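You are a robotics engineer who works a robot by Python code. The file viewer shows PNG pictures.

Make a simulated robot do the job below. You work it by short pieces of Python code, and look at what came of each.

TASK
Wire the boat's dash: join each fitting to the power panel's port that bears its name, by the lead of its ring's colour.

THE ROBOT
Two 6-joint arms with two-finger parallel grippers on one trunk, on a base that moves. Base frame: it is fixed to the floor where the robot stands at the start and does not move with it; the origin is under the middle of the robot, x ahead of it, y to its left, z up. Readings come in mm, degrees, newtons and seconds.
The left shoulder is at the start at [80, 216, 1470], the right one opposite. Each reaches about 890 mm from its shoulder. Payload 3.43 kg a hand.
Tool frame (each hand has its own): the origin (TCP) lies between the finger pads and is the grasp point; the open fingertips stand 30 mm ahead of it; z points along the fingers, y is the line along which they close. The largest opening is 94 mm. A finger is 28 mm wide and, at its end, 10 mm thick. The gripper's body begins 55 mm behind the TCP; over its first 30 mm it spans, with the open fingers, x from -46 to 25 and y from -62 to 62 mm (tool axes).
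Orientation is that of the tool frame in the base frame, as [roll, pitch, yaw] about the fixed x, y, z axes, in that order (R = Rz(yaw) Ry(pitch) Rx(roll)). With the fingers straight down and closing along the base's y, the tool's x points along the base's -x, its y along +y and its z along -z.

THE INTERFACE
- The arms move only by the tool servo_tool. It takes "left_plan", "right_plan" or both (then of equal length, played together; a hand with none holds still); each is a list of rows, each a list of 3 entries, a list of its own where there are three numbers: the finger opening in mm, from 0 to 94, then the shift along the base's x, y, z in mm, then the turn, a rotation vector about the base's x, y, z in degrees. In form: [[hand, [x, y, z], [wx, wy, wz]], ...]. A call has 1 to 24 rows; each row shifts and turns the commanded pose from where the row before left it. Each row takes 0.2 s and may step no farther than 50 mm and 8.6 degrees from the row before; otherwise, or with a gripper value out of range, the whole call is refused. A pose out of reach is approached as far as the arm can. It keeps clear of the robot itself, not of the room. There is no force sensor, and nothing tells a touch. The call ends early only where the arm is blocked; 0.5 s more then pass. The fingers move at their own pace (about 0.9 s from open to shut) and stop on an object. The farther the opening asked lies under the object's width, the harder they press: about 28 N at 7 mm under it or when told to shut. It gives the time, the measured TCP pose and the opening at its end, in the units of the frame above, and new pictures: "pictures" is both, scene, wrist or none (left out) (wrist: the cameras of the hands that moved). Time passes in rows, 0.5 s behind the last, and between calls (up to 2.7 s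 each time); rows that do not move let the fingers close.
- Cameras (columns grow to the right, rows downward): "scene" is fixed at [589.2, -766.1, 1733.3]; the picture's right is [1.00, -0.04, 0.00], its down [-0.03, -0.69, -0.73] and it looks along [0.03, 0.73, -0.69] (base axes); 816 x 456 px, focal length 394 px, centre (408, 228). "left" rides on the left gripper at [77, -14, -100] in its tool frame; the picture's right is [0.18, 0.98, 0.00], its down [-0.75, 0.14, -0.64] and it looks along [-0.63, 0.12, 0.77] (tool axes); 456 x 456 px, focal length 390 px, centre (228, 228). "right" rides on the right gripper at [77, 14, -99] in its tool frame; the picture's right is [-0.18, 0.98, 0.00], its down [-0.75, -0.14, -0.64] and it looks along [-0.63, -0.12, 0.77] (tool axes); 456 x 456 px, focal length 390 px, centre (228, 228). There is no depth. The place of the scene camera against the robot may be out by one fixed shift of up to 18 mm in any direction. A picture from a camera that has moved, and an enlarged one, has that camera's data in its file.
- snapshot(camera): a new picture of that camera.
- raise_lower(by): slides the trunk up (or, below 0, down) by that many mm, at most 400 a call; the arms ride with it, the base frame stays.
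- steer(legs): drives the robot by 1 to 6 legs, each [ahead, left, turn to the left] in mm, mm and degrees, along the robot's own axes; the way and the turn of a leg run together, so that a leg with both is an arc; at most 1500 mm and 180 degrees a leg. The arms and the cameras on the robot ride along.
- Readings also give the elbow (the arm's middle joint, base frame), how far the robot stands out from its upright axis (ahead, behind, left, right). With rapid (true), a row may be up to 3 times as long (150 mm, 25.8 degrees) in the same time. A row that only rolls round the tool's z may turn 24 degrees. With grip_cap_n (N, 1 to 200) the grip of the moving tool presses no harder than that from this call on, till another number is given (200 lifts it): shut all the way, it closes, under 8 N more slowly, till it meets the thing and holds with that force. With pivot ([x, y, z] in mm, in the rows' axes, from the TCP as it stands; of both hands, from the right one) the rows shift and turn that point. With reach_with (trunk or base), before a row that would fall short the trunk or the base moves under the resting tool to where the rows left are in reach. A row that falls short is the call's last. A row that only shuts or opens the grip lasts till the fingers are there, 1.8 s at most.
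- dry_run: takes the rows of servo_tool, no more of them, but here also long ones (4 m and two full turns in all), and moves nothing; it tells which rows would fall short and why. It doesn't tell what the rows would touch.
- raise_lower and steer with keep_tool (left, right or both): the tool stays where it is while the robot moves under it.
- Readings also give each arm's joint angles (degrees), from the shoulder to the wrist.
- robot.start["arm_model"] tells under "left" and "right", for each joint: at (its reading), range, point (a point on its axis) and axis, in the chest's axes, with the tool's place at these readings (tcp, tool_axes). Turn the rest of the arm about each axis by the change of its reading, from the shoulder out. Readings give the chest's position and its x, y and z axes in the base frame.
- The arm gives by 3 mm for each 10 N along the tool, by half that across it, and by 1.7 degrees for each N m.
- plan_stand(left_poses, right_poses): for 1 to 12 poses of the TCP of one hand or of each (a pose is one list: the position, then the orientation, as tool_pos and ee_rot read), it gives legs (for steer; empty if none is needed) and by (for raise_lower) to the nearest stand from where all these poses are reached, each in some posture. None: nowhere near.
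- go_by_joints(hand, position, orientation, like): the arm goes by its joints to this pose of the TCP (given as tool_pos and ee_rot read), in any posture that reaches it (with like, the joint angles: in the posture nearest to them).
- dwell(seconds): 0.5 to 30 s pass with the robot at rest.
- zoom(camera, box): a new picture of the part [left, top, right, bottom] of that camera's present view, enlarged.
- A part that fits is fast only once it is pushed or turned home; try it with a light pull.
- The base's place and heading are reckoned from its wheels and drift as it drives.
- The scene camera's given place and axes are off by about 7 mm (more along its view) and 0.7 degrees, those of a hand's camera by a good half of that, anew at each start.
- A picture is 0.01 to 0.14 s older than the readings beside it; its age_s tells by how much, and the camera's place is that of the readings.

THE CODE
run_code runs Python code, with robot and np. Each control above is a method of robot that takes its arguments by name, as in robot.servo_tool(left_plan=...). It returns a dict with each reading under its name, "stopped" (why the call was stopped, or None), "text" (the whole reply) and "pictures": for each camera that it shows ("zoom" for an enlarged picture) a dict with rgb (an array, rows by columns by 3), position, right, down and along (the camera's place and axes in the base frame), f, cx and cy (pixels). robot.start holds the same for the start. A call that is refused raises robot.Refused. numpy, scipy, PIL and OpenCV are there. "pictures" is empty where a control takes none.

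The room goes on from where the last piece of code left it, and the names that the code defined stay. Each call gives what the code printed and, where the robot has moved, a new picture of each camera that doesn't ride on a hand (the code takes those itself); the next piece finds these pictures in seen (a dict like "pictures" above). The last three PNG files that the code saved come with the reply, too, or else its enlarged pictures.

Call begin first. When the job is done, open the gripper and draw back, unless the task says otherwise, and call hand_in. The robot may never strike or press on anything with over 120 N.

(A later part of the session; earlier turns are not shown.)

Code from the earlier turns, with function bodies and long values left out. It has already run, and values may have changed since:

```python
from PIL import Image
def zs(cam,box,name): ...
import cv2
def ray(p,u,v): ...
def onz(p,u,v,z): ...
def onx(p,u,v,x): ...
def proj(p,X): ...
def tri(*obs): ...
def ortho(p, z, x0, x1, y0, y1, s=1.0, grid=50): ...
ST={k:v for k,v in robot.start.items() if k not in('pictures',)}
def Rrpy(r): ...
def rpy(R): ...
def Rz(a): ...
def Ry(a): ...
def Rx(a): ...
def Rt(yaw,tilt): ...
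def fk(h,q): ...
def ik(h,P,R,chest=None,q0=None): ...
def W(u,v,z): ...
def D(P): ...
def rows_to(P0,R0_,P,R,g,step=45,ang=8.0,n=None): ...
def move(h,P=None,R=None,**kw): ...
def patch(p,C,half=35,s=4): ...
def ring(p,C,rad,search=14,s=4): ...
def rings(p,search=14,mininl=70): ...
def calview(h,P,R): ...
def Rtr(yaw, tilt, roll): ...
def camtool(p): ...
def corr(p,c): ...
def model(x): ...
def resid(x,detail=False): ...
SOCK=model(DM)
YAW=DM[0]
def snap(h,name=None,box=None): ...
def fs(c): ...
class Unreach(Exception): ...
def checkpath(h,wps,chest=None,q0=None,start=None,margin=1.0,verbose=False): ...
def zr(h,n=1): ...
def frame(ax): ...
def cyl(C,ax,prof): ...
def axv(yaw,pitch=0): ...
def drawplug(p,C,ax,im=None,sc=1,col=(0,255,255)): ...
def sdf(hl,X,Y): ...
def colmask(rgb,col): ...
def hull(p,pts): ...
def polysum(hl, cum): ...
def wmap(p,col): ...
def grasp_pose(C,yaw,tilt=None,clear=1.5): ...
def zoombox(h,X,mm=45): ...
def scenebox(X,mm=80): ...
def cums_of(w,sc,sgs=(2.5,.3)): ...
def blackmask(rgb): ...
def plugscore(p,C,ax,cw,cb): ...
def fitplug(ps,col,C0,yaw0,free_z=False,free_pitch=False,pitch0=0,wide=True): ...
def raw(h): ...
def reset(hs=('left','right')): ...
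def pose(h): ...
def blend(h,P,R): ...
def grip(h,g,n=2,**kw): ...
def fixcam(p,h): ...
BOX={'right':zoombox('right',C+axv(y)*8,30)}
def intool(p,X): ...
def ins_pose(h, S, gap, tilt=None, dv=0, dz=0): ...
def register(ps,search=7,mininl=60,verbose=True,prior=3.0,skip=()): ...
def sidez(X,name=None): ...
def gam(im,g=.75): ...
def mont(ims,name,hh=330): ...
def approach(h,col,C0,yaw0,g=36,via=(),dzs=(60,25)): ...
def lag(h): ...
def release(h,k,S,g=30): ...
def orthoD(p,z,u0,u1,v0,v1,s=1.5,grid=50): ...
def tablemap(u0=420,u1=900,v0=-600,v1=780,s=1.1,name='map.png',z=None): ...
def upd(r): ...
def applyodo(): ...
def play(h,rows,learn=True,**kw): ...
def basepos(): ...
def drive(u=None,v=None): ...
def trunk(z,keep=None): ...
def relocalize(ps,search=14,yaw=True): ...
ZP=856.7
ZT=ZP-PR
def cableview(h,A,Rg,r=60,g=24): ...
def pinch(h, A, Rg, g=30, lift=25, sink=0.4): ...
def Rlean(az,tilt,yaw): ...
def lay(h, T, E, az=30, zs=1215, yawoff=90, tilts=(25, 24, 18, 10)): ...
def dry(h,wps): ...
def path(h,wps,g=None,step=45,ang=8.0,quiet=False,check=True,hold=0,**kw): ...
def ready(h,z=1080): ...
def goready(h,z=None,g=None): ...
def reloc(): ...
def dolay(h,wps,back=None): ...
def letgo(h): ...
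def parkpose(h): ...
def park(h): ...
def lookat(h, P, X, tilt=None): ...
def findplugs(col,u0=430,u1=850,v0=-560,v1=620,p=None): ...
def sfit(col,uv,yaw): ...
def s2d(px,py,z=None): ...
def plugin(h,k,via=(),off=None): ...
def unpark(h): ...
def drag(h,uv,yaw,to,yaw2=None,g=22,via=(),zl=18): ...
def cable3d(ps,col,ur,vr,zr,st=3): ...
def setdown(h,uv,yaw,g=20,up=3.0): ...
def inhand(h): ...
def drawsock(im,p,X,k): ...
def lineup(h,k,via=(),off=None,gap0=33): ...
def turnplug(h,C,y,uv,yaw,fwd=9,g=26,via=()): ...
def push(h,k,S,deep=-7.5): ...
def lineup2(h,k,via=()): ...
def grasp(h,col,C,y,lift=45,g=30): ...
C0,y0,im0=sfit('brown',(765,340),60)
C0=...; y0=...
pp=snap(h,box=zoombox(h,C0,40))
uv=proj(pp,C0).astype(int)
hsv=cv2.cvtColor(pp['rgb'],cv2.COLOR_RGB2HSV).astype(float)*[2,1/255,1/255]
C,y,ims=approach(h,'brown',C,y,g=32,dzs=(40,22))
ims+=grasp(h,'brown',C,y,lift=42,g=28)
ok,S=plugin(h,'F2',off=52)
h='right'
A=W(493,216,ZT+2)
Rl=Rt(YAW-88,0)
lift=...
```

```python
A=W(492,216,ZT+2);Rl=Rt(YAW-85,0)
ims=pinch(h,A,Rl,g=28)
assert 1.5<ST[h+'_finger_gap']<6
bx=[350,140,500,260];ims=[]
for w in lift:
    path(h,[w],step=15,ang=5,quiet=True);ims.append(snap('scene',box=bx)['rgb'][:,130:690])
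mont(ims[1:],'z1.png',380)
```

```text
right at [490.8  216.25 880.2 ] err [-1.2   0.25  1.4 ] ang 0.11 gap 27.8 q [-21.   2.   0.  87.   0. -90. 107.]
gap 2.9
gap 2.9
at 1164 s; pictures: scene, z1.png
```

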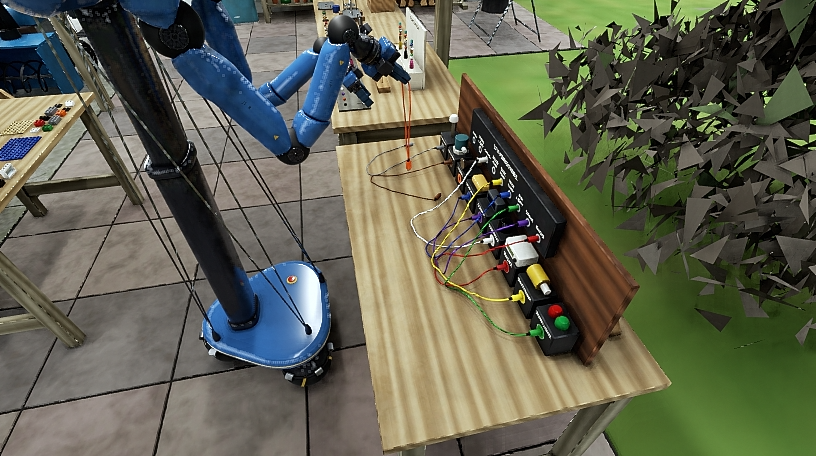

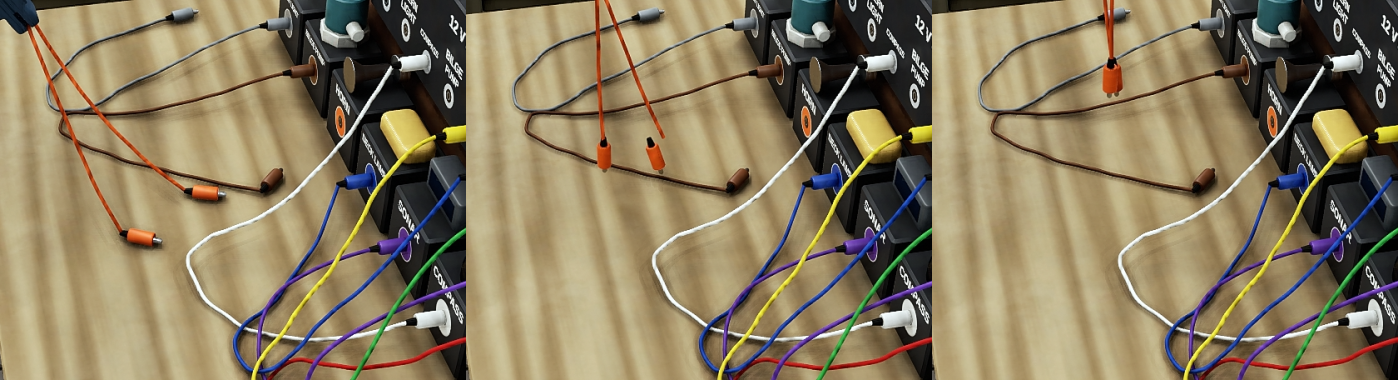

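```python
path('right',[(W(625,80,1340),Rlean(0,54,-88)),(W(545,-170,1345),Rlean(-32,54,-100))],step=20,ang=5,quiet=True)
drive(150,260);relocalize([snap('left')],yaw=False)
trunk(1450)
h='left'
C0,y0,im0=sfit('brown',(772,208),45)
C,y,ims=approach(h,'brown',C0,y0,g=32,via=[(W(700,300,1030),Rt(YAW+20,25))])
mont([im0]+ims,'z1.png',300)
```

```text
base at [ 149.24  262.02 1484.4 ]
reloc ['F1', 'F2'] [-0.95  0.83  0.01] yaw 0.00 rms 0.09
trunk 1450.9999999999995
scene fit [774.46 205.34 856.7 ] yaw 35.9 [0.72]
fit 60 [770.18 203.04 856.7 ] yaw 45.6 [0.85] | free z [770.41 203.24 856.34] [0.86]
Traceback (most recent call last):
  File "code133", line 7, in <module>
    C,y,ims=approach(h,'brown',C0,y0,g=32,via=[(W(700,300,1030),Rt(YAW+20,25))])
            ~~~~~~~~^^^^^^^^^^^^^^^^^^^^^^^^^^^^^^^^^^^^^^^^^^^^^^^^^^^^^^^^^^^^
  File "code34", line 11, in approach
    Pg,Rg=grasp_pose(C,y);move(h,Pg+[0,0,dz],Rg,hold=1,quiet=True,step=25)
                          ~~~~^^^^^^^^^^^^^^^^^^^^^^^^^^^^^^^^^^^^^^^^^^^^
  File "code8", line 30, in move
    def move(h,P=None,R=None,**kw): return path(h,[(P,R)],**kw)
                                           ~~~~^^^^^^^^^^^^^^^^
  File "code48", line 7, in path
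    if not ok: raise Unreach(msg)
               ^^^^^^^^^^^^^^^^^^
Unreach: fails at [760. 193. 909.] q=[-36.  51.   0.  16. -27. -66.  93.] e=0.0
at 1178 s; pictures: scene, 1697_zoom.png, 1700_zoom.png
```

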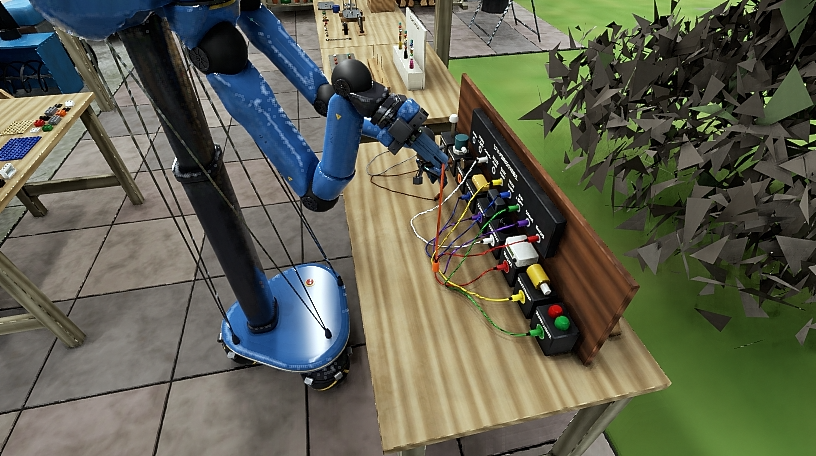

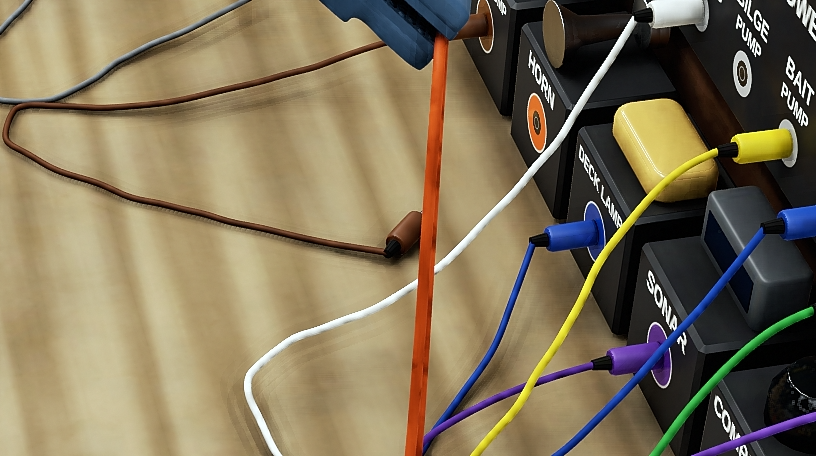

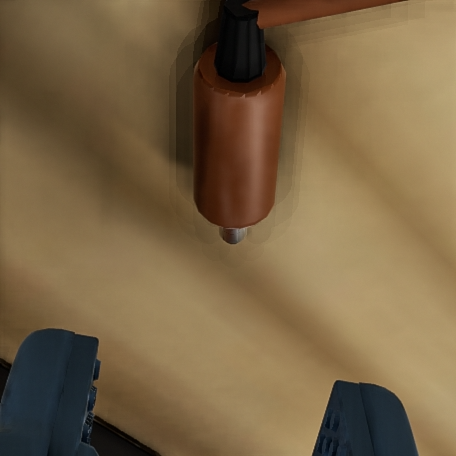

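```python
trunk(1400,keep='both');print(D(pose('left')[0]),D(pose('right')[0]),ST['right_joint angles'])
C,y,ims=approach(h,'brown',W(770.2,203,ZP),YAW+45.6,g=32,dzs=(45,24))
ims+=grasp(h,'brown',C,y,lift=45,g=28);mont(ims,'z1.png',300)
```

```text
trunk 1429.5999999999997
[763.14 197.91 941.9 ] [ 620.58 -210.46 1311.5 ] [33.0, 28.2, 0.0, 140.6, 0.0, -114.9, 67.6]
fit 45 [769.94 203.52 856.7 ] yaw 45.8 [0.85] | free z [770.35 204.06 855.98] [0.86]
fit 24 [768.51 202.39 856.7 ] yaw 46.1 [0.75] | free z [769.76 204.02 854.91] [0.77]
near fit [769.69 203.68 855.71] yaw 46.0 [0.8] fixed z [768.84 202.59 856.7 ]
Traceback (most recent call last):
  File "code134", line 4, in <module>
    ims+=grasp(h,'brown',C,y,lift=45,g=28);mont(ims,'z1.png',300)
         ~~~~~^^^^^^^^^^^^^^^^^^^^^^^^^^^^
  File "code128", line 11, in grasp
    move(h,Pg,Rg,step=5,hold=1,quiet=True,learn=False)
    ~~~~^^^^^^^^^^^^^^^^^^^^^^^^^^^^^^^^^^^^^^^^^^^^^^
  File "code8", line 30, in move
    def move(h,P=None,R=None,**kw): return path(h,[(P,R)],**kw)
                                           ~~~~^^^^^^^^^^^^^^^^
  File "code48", line 7, in path
    if not ok: raise Unreach(msg)
               ^^^^^^^^^^^^^^^^^^
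Unreach: fails at [759. 193. 883.] q=[-36.  50.   0.  18. -27. -67.  93.] e=0.0
at 1183 s; pictures: scene, 1704_zoom.png, 1706_zoom.png, 1708_zoom.png
```

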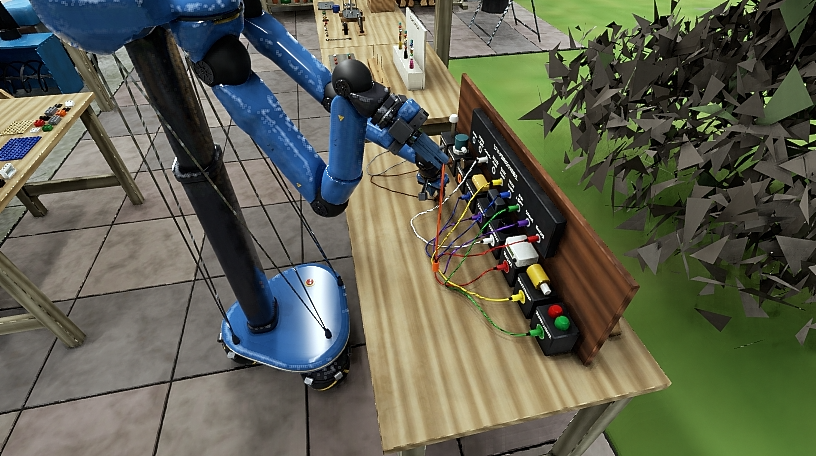

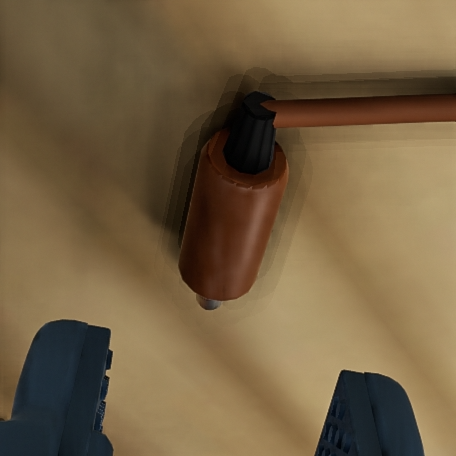

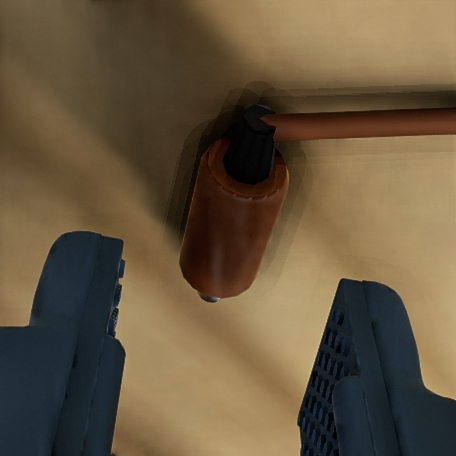

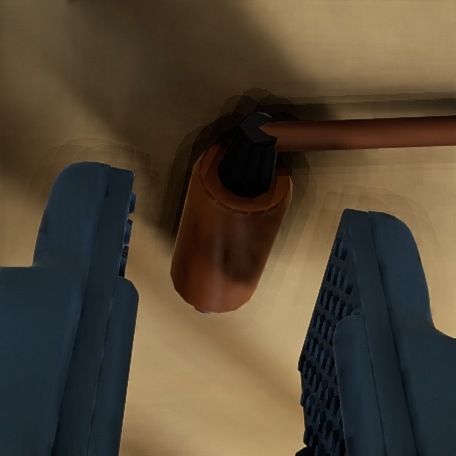

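```python
P,R=pose(h);move(h,P+[0,0,30],R,quiet=True)
trunk(1404,keep='left')
C,y,ims=approach(h,'brown',W(769.8,203.6,ZP),YAW+45.8,g=32,dzs=(45,32,22))
ims=ims[-1:]+grasp(h,'brown',C,y,lift=45,g=28);mont(ims,'z1.png',300)
```

```text
trunk 1407.7999999999997
fit 45 [770.16 203.62 856.7 ] yaw 45.9 [0.77] | free z [770.84 204.52 855.49] [0.79]
fit 32 [769.73 203.08 856.7 ] yaw 45.9 [0.81] | free z [770.54 204.13 855.47] [0.83]
fit 22 [769.94 203.49 856.7 ] yaw 46.0 [0.79] | free z [770.69 204.46 855.67] [0.8]
near fit [770.67 203.34 856.72] yaw 46.0 [0.79] fixed z [770.7  203.38 856.7 ]
gap 13.6 13.6
at 1192 s; pictures: scene, z1.png
```

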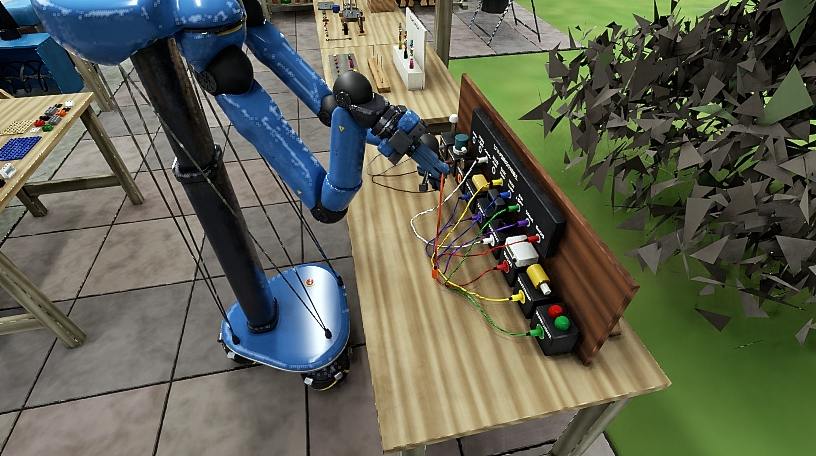

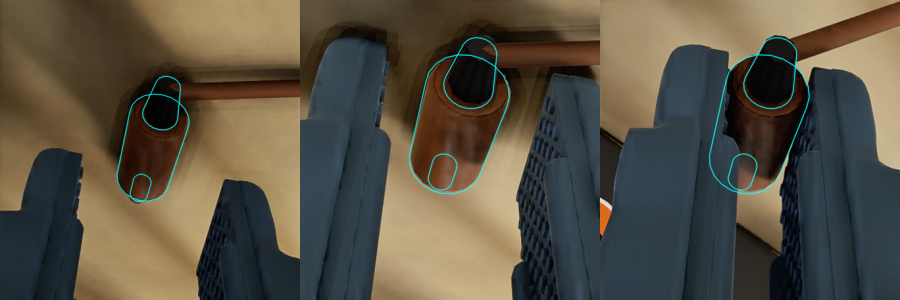

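```python
path(h,[(W(750,290,980),Rt(YAW+25,25)),(W(740,435,1040),Rt(YAW,25))],step=18,quiet=True)
trunk(1490,keep='left')
h='right'
print(D(pose(h)[0]))
wps=lay(h,(775,222),(485,215),az=18,zs=1240,yawoff=-90,tilts=(30,26,15,3))
pre=[(W(690,0,1360),Rlean(-5,56,-92)),(W(720,190,1320),Rlean(15,48,-90))]
print(checkpath(h,pre+wps),dry(h,pre+wps)['text'])
path(h,pre+wps[:1],step=20,ang=5,quiet=True);upd(robot.dwell(seconds=6))
mont([snap('scene',box=[350,90,520,260])['rgb'][:,170:650]],'z1.png',456)
```

```text
trunk 1487.7999999999995
[ 620.4  -212.46 1371.8 ]
(False, 'fails at [ 638. -159. 1369.] q=[  27.   27.    0.  143.    1. -115.   72.] e=3.3', array([  26.82,   26.78,    0.  ,  142.71,    0.8 , -115.  ,   72.31])) every row is in reach
Traceback (most recent call last):
  File "code136", line 9, in <module>
    path(h,pre+wps[:1],step=20,ang=5,quiet=True);upd(robot.dwell(seconds=6))
    ~~~~^^^^^^^^^^^^^^^^^^^^^^^^^^^^^^^^^^^^^^^^
  File "code48", line 7, in path
    if not ok: raise Unreach(msg)
               ^^^^^^^^^^^^^^^^^^
Unreach: fails at [ 638. -159. 1369.] q=[  27.   27.    0.  143.    1. -115.   72.] e=3.3
at 1198 s; pictures: scene
```

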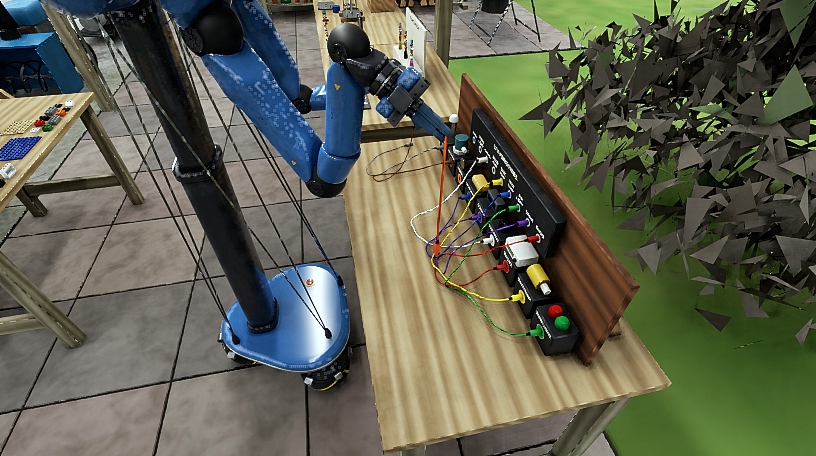

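```python
pre=[(W(650,-215,1350),Rlean(-32,54,-100)),(W(705,0,1345),Rlean(-5,54,-92)),(W(725,190,1320),Rlean(15,48,-90))]
print(checkpath(h,pre+wps),dry(h,pre+wps)['text'])
path(h,pre+wps[:1],step=20,ang=5,quiet=True);upd(robot.dwell(seconds=6))
mont([snap('scene',box=[350,90,520,260])['rgb'][:,170:650],snap('scene',box=scenebox(W(775,222,920),60))['rgb'][:,200:600]],'z1.png',456)
```

```text
(True, 'ok', array([-34.37,  -9.5 ,   0.  , 101.36,  -0.84, -88.98, 122.9 ])) every row is in reach
at 1211 s; pictures: scene, z1.png
```

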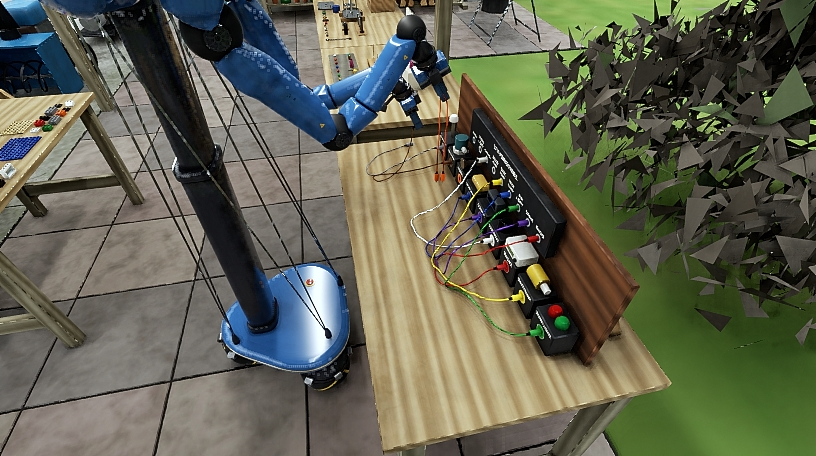

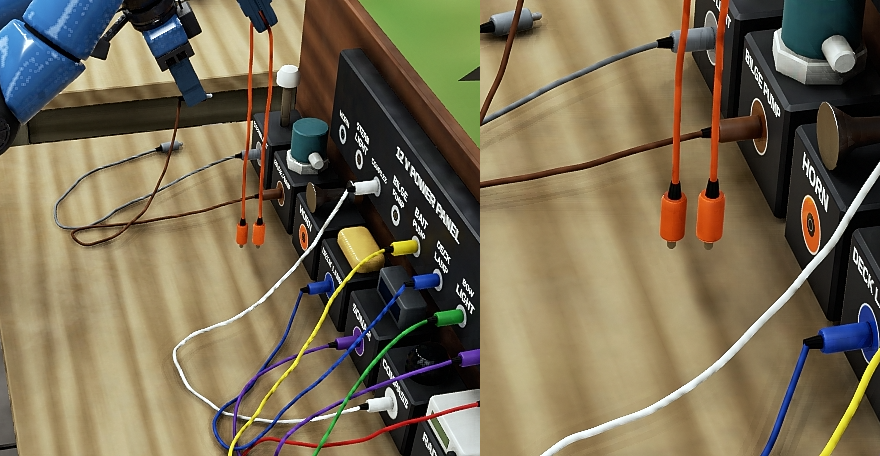

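```python
dolay(h,wps)
letgo(h)
move(h,W(600,60,1060),Rt(YAW,25),quiet=True,g=60)
park('right')
tablemap(v0=50,v1=630,s=1.4)
```

```text
at 1230 s; pictures: scene, map.png
```

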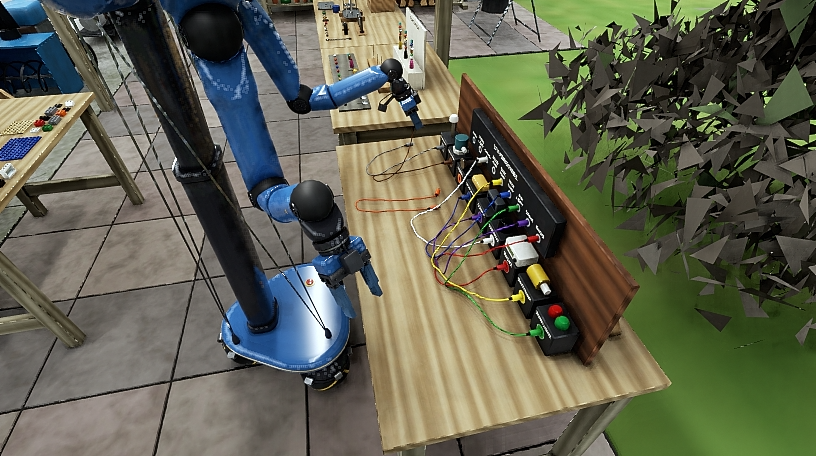

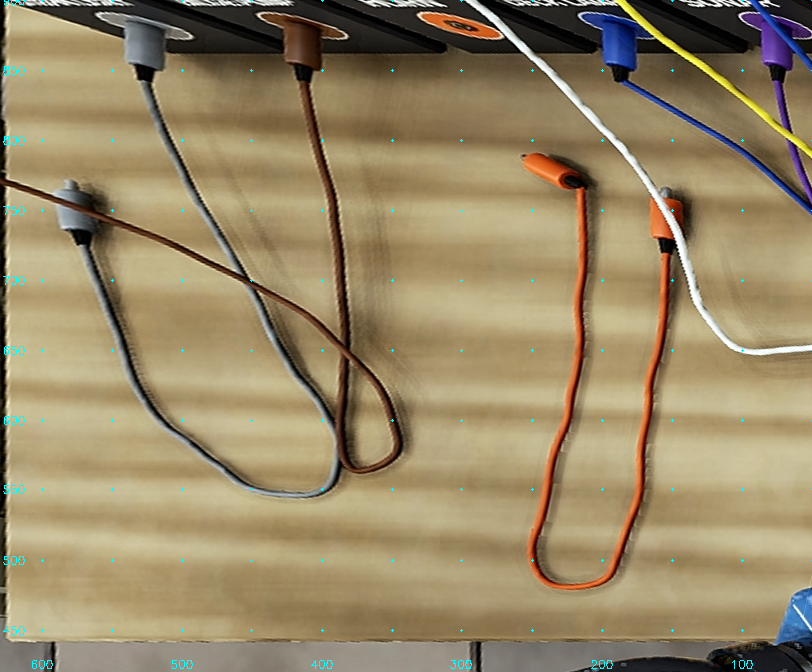

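```python
move('left',W(735,475,1050),Rt(YAW,25),step=15,quiet=True)
C0,y0,im0=sfit('orange',(780,237),60)
unpark(h)
trunk(1410,keep='left')
C,y,ims=approach(h,'orange',C0,y0,g=32,via=[(W(700,200,1020),Rt(YAW+30,25))])
C2,y2=turnplug(h,C,y,(755,312),35,fwd=4,g=26)
P,R=pose(h);move(h,W(640,200,1040),Rt(YAW,22),quiet=True,g=94,hold=1)
pA=snap(h)
mont([im0]+ims+[pA['rgb'][::-1,::-1]],'z1.png',330)
```

```text
scene fit [775.99 230.05 856.7 ] yaw 64.1 [0.62]
trunk 1411.1999999999998
fit 60 [776.02 227.95 856.7 ] yaw 62.9 [0.85] | free z [775.22 226.69 858.57] [0.83]
fit 25 [775.46 228.08 856.7 ] yaw 62.9 [0.84] | free z [774.64 226.76 858.15] [0.83]
gap 13.4
at 1250 s; pictures: scene, z1.png
```

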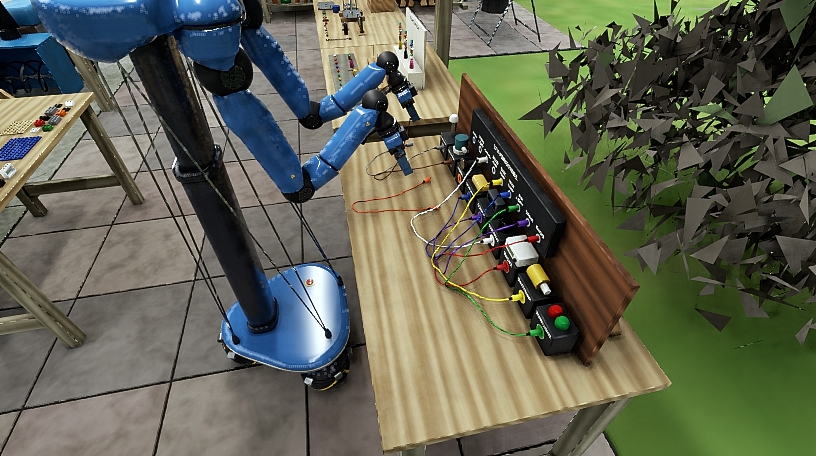

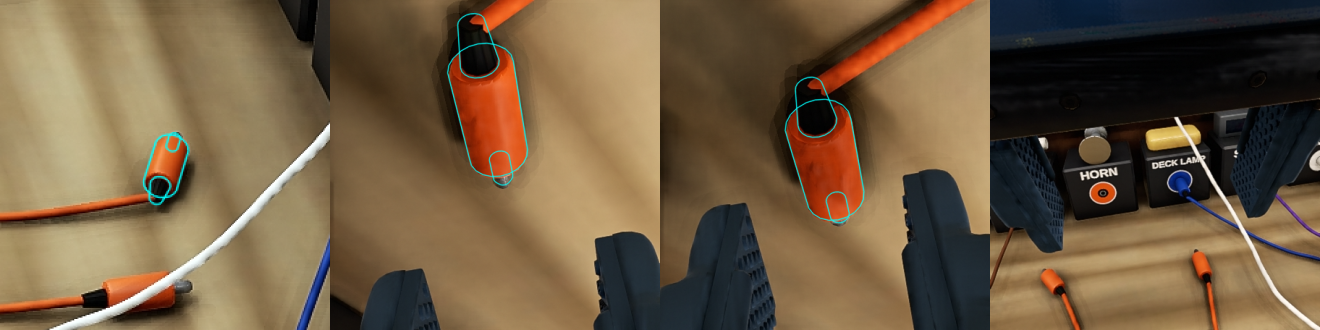

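```python
o=fitplug([pA],'orange',W(745,152,ZP),YAW);print(D(o[0]),o[1]-YAW,o[3])
C,y,ims=approach(h,'orange',o[0],o[1],g=30)
ims+=grasp(h,'orange',C,y,lift=20,g=26);mont(ims,'z1.png',260)
assert 12<ST[h+'_finger_gap']<15
ok,S=plugin(h,'F3',via=[(W(735,195,925),Rt(YAW,25))],off=-52)
```

```text
[742.22 144.68 856.7 ] 1.8676823779055116 [0.7]
fit 60 [740.66 145.81 856.7 ] yaw 0.2 [0.85] | free z [739.73 145.87 857.85] [0.83]
fit 25 [739.96 145.76 856.7 ] yaw 0.4 [0.82] | free z [739.94 145.76 856.72] [0.82]
near fit [741.98 145.72 856.06] yaw 0.6 [0.8] fixed z [741.13 145.79 856.7 ]
gap 13.8 13.8
reg [('F3', 90, np.float64(18.2))] -> [-0.02 -1.12 -1.13] res [ 0.  0. -0.]
reg [('F4', 76, np.float64(18.13))] -> [-0.15 -0.95 -0.85] res [ 0.   0.  -0.3]
lag at 0, deep, pull, rest [ 4.2  7.7 -2.9 -0.4] seat 0.2 gap 13.8
pushed F3 True
at 1272 s; pictures: scene, z1.png, z2.png
```

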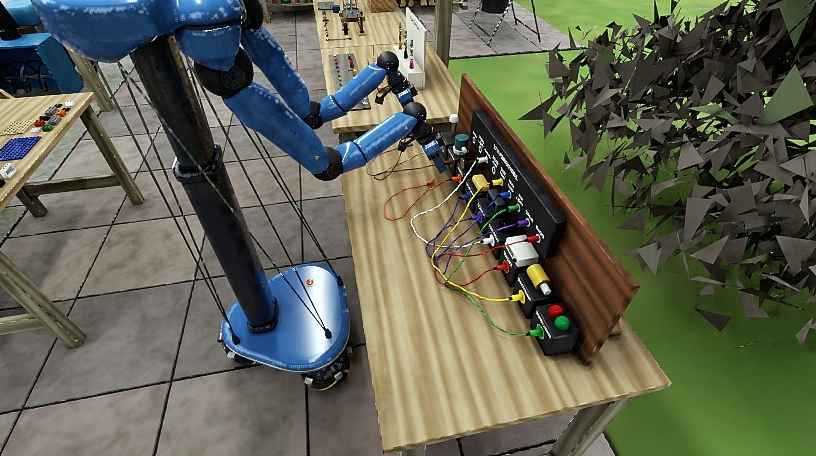

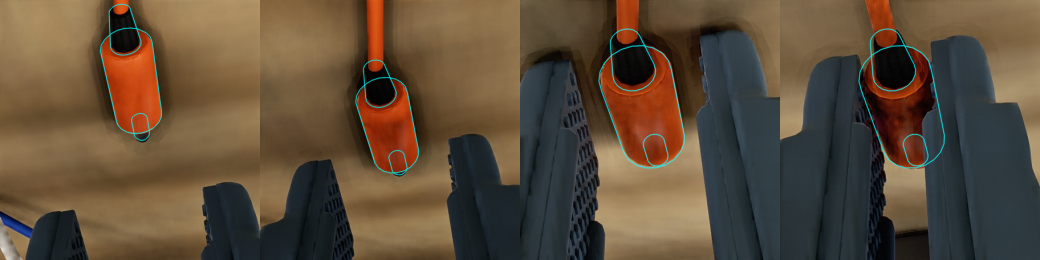

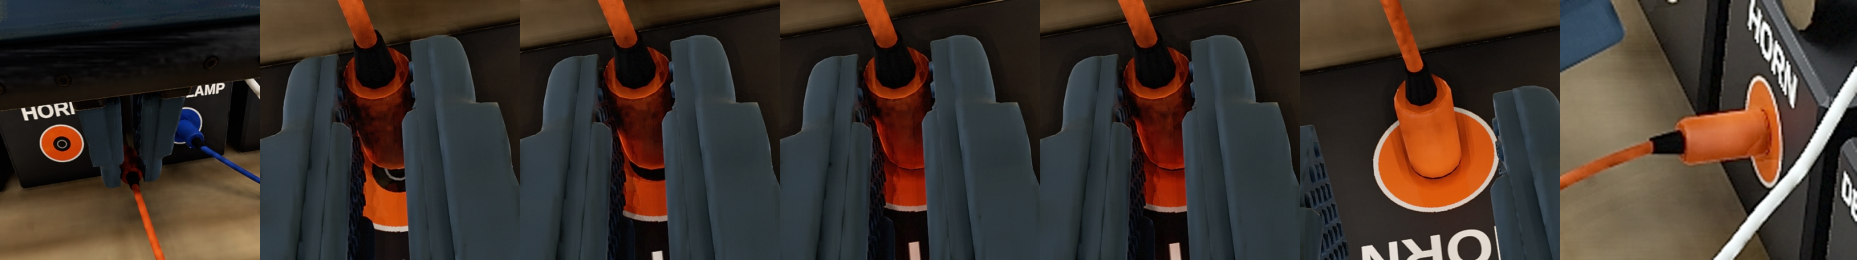

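```python
move(h,W(690,270,1010),Rt(YAW+10,20),quiet=True,g=60,hold=1)
pA=snap(h)
print(s2d(431,183))
C0,y0,im0=sfit('orange',s2d(431,183),30)
o=fitplug([pA],'orange',C0,y0);print(D(o[0]),o[1]-YAW,o[3])
mont([im0,drawplug(pA,o[0],axv(o[1]))[::-1,::-1]],'z1.png',400)
```

```text
[767.55 290.03 856.7 ]
scene fit [769.26 295.98 856.7 ] yaw 38.7 [0.65]
[766.03 294.07 856.7 ] 37.41896771492691 [0.74]
at 1273 s; pictures: scene, z1.png
```

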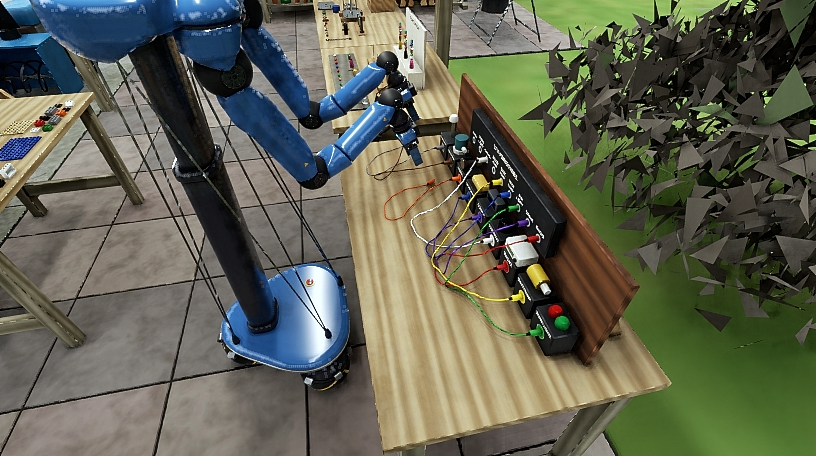

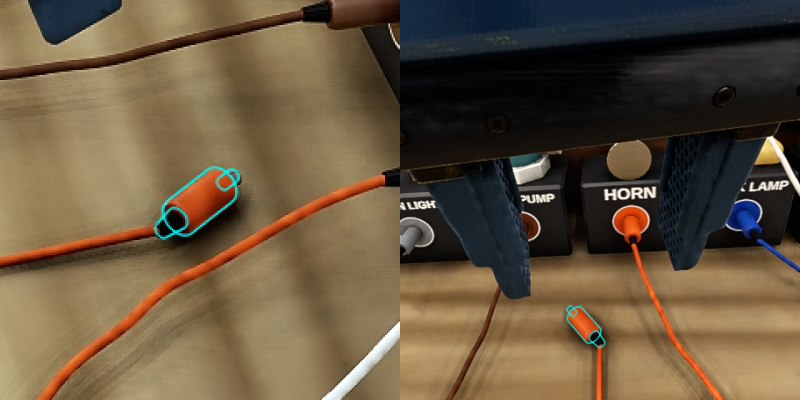

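```python
C,y,ims=approach(h,'orange',o[0],o[1],g=30)
ims+=grasp(h,'orange',C,y,lift=50,g=26);mont(ims,'z1.png',260)
assert 12<ST[h+'_finger_gap']<15
ok,S=plugin(h,'P1',via=[(W(760,280,1020),Rt(YAW+10,25))])
```

```text
fit 60 [767.25 292.31 856.7 ] yaw 36.0 [0.83] | free z [766.14 291.65 858.26] [0.82]
fit 25 [767.04 292.52 856.7 ] yaw 36.4 [0.82] | free z [766.96 292.47 856.79] [0.82]
near fit [767.96 292.38 856.01] yaw 36.2 [0.81] fixed z [767.19 291.92 856.7 ]
gap 13.3 13.3
reg [('P1', 90, np.float64(12.2)), ('P3', 70, np.float64(12.16))] -> [-0.5  -1.72  0.08] res [ 0.1  0.5  0.3 -0.1 -0.5 -0. ]
reg [('P2', 90, np.float64(12.18))] -> [-0.59 -1.47 -0.64] res [ 0.  0. -0.]
lag at 0, deep, pull, rest [ 4.8  5.6 -2.6 -0.1] seat -1.9 gap 13.3
pushed P1 True
at 1295 s; pictures: scene, z1.png, z2.png
```

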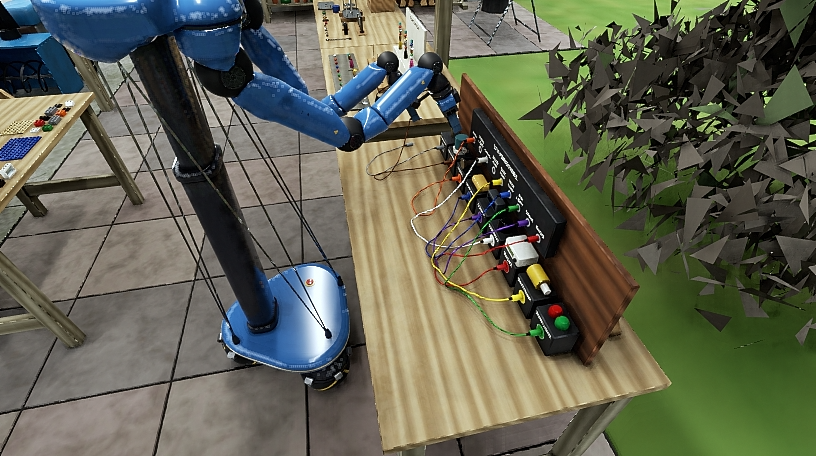

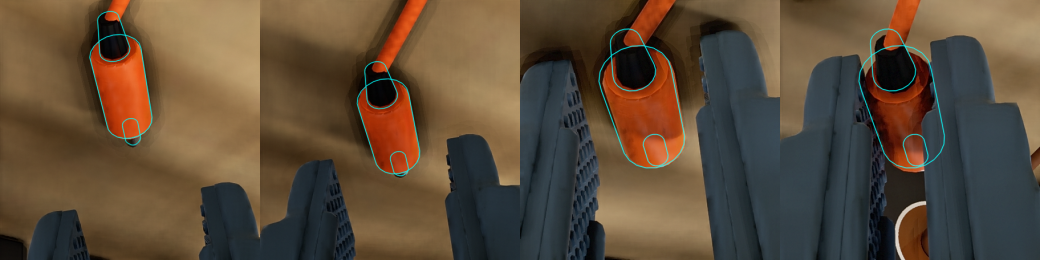

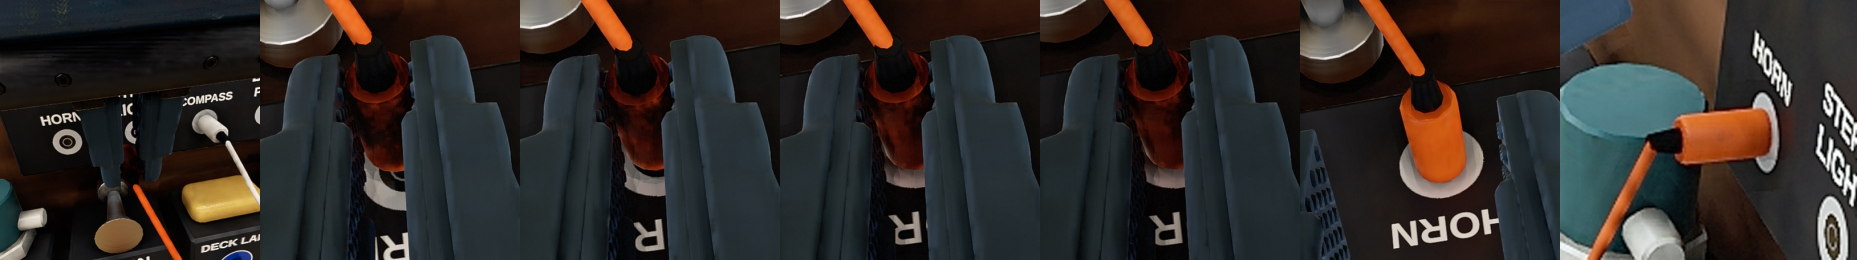

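```python
move('right',W(730,120,1140),Rt(YAW,38),quiet=True,g=60)
trunk(1440,keep='left')
goready('right',1070,60)
drive(165,120);reloc()
park('right')
h='left'
print(D(pose(h)[0]))
t1,t2,ims=lineup2(h,'P4',via=[(W(770,240,1085),Rt(YAW,27))])
p=snap(h,box=BOX[h])
mont(ims+[drawsock(inhand(h),p,SOCK['P4']+t2,'P4')],'z2.png',400)
snap('scene','z1.png',box=[360,120,540,260]);
```

```text
trunk 1439.3999999999996
base at [ 164.64  124.61 1439.2 ]
reloc ['F1', 'P2', 'F3', 'F5', 'F6', 'F8'] [-1.08 -0.23 -0.39] yaw -0.18 rms 0.46
[ 751.8   337.49 1049.6 ]
reg [('P1', 69, np.float64(12.14)), ('F3', 78, np.float64(18.08)), ('P4', 90, np.float64(12.11))] -> [ 0.95  0.05 -0.15] res [ 0.5 -0.6  0.2 -0.3  0.  -0.1 -0.2  0.5  0.3]
reg [('P3', 69, np.float64(12.07)), ('P5', 69, np.float64(12.01))] -> [ 1.08  1.14 -0.23] res [-0.2  1.6  0.   0.2 -1.7 -0.1]
at 1313 s; pictures: scene, z2.png, z1.png
```

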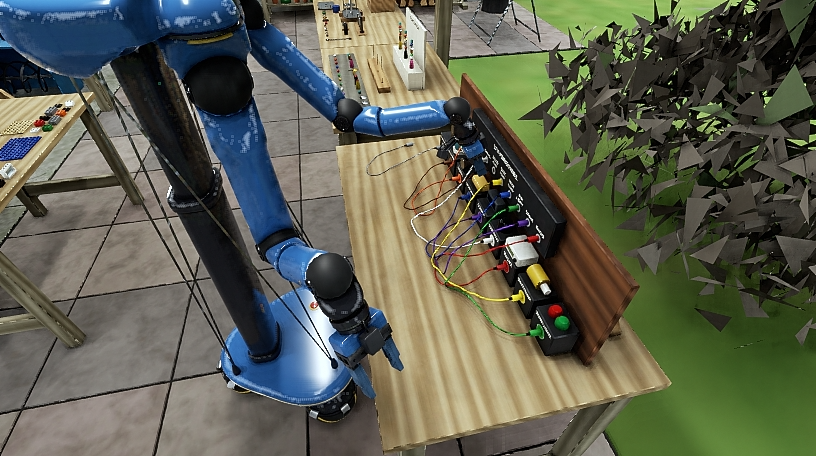

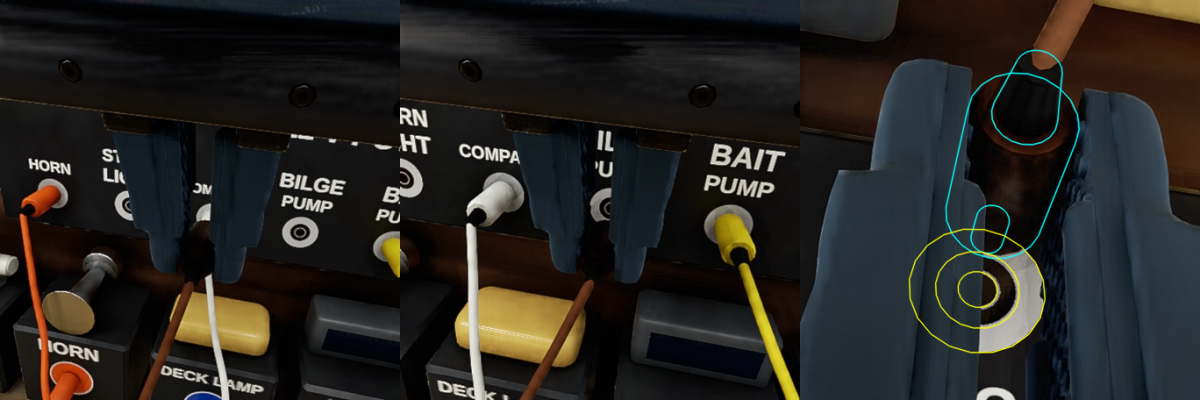

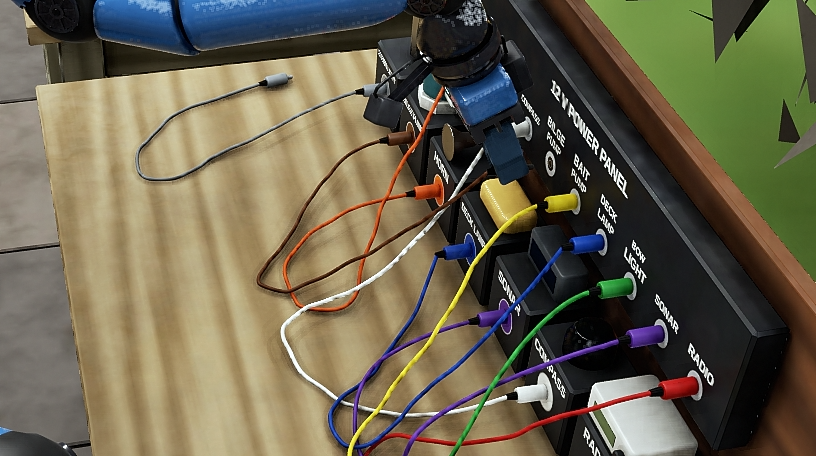

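```python
S=SOCK['P4']+t2
move(h,*ins_pose(h,S,13),hold=1,learn=False,step=10,quiet=True)
ok,ims=push(h,'P4',S);print(ok)
if ok: ims+=release(h,'P4',S,g=28)
mont(ims,'z2.png',260)
assert ok
move(h,W(760,250,1130),Rt(YAW,35),quiet=True,g=60)
print(s2d(408,145))
C0,y0,im0=sfit('grey',(750,568),10)
C,y,ims=approach(h,'grey',C0,y0,g=34,via=[(W(700,500,1060),Rt(YAW,28))])
mont([im0]+ims,'z1.png',300)
```

```text
lag at 0, deep, pull, rest [ 4.1  6.4 -3.6 -1.1] seat -1.1 gap 13.6
True
[740.45 567.55 856.7 ]
scene fit [747.46 570.04 856.7 ] yaw 16.0 [0.61]
fit 60 [746.31 567.9  856.7 ] yaw 12.0 [0.86] | free z [747.12 568.22 855.69] [0.87]
fit 25 [746.78 568.49 856.7 ] yaw 11.5 [0.84] | free z [747.6  568.77 855.93] [0.85]
at 1327 s; pictures: scene, z2.png, z1.png
```

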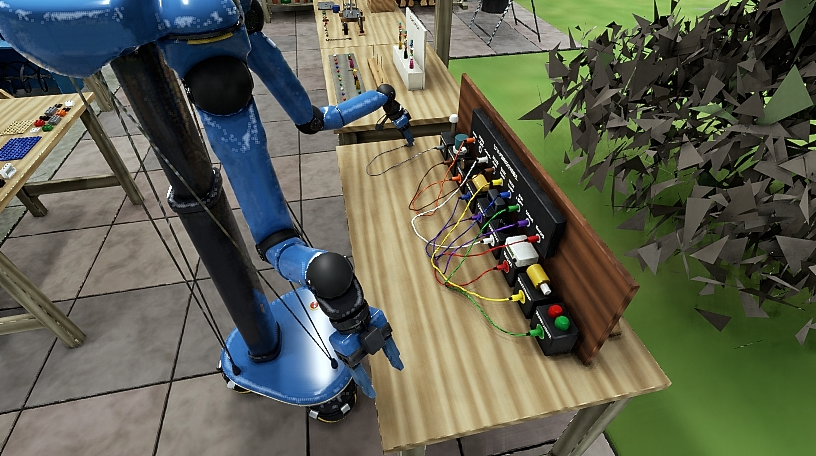

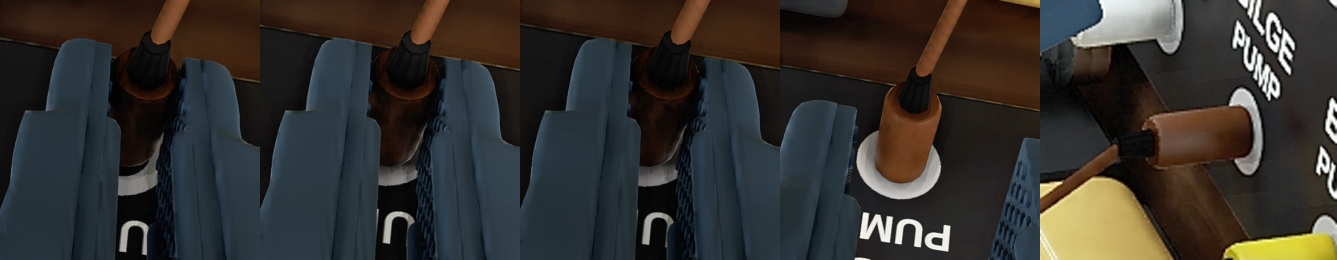

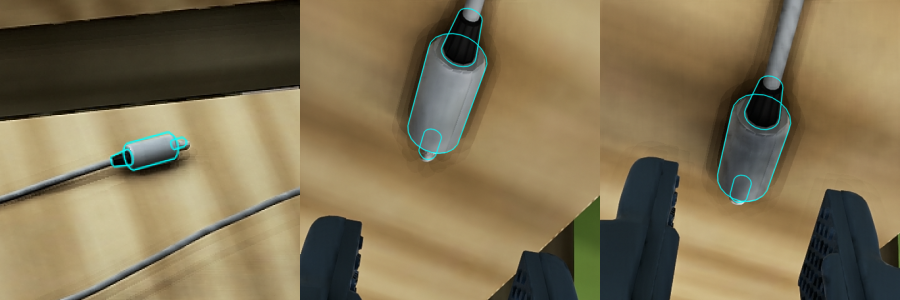

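```python
ims=grasp(h,'grey',C,y,lift=60,g=28);mont(ims,'z1.png',260)
assert 12<ST[h+'_finger_gap']<15
t1,t2,ims=lineup2(h,'P2',via=[(W(735,520,1030),Rt(YAW,25)),(W(750,390,1085),Rt(YAW,28))])
p=snap(h,box=BOX[h])
mont(ims+[drawsock(inhand(h),p,SOCK['P2']+t2,'P2')],'z2.png',400)
```

```text
near fit [749.35 570.02 855.11] yaw 13.0 [0.7] fixed z [747.35 569.28 856.7 ]
gap 13.7 13.7
reg [('F2', 69, np.float64(18.31)), ('P2', 90, np.float64(12.21))] -> [-0.92  1.18 -0.76] res [-0.1 -0.2  0.   0.1  0.2  0.3]
reg [('P1', 68, np.float64(12.15)), ('P3', 69, np.float64(12.11))] -> [-0.38  0.53 -1.07] res [-0.   0.  -0.   0.   0.  -0.2]
at 1339 s; pictures: scene, z1.png, z2.png
```

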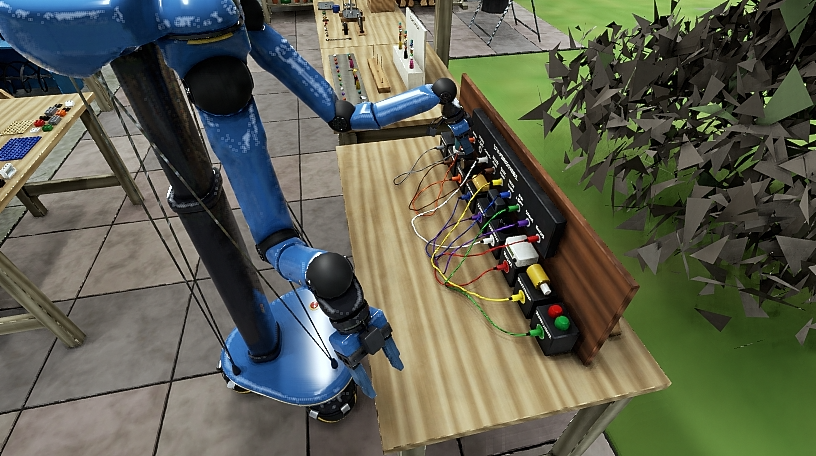

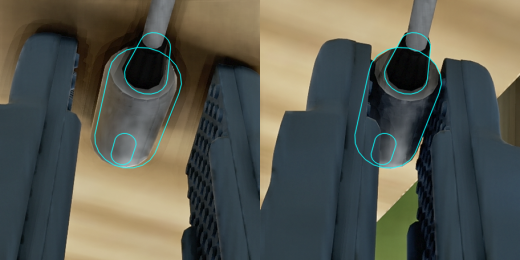

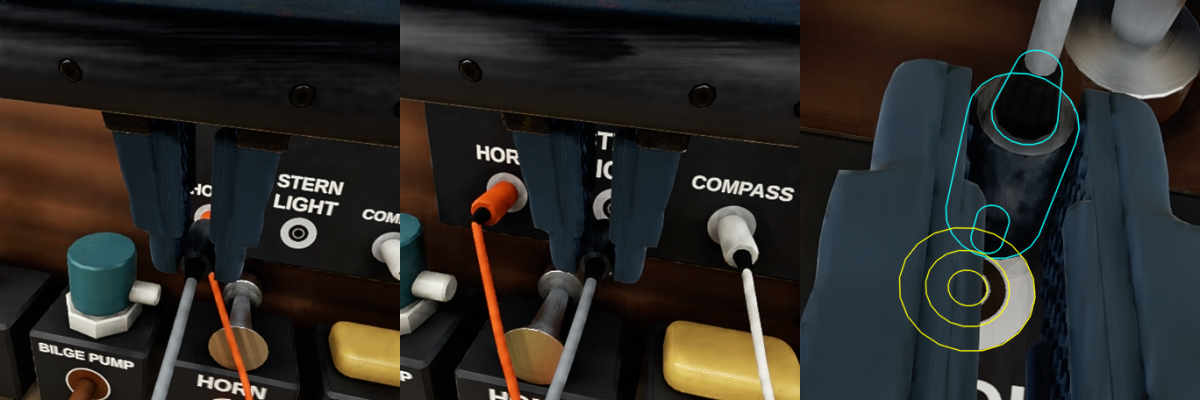

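```python
S=SOCK['P2']+t2
move(h,*ins_pose(h,S,13),hold=1,learn=False,step=10,quiet=True)
ok,ims=push(h,'P2',S);print(ok)
if ok: ims+=release(h,'P2',S,g=28)
mont(ims,'z2.png',260)
assert ok
move(h,W(740,300,1130),Rt(YAW,35),quiet=True,g=94)
goready('left',1090,94)
upd(robot.dwell(seconds=3))
rows=[np.hstack([cv2.resize(sidez(SOCK[t+str(i)]),(200,175),interpolation=cv2.INTER_AREA) for i in range(1,10)]) for t in 'PF']
Image.fromarray(np.vstack(rows)).save('z1.png')
```

```text
lag at 0, deep, pull, rest [ 2.5  4.7 -2.6 -0.2] seat -2.8 gap 13.7
True
at 1354 s; pictures: scene, z2.png, z1.png
```

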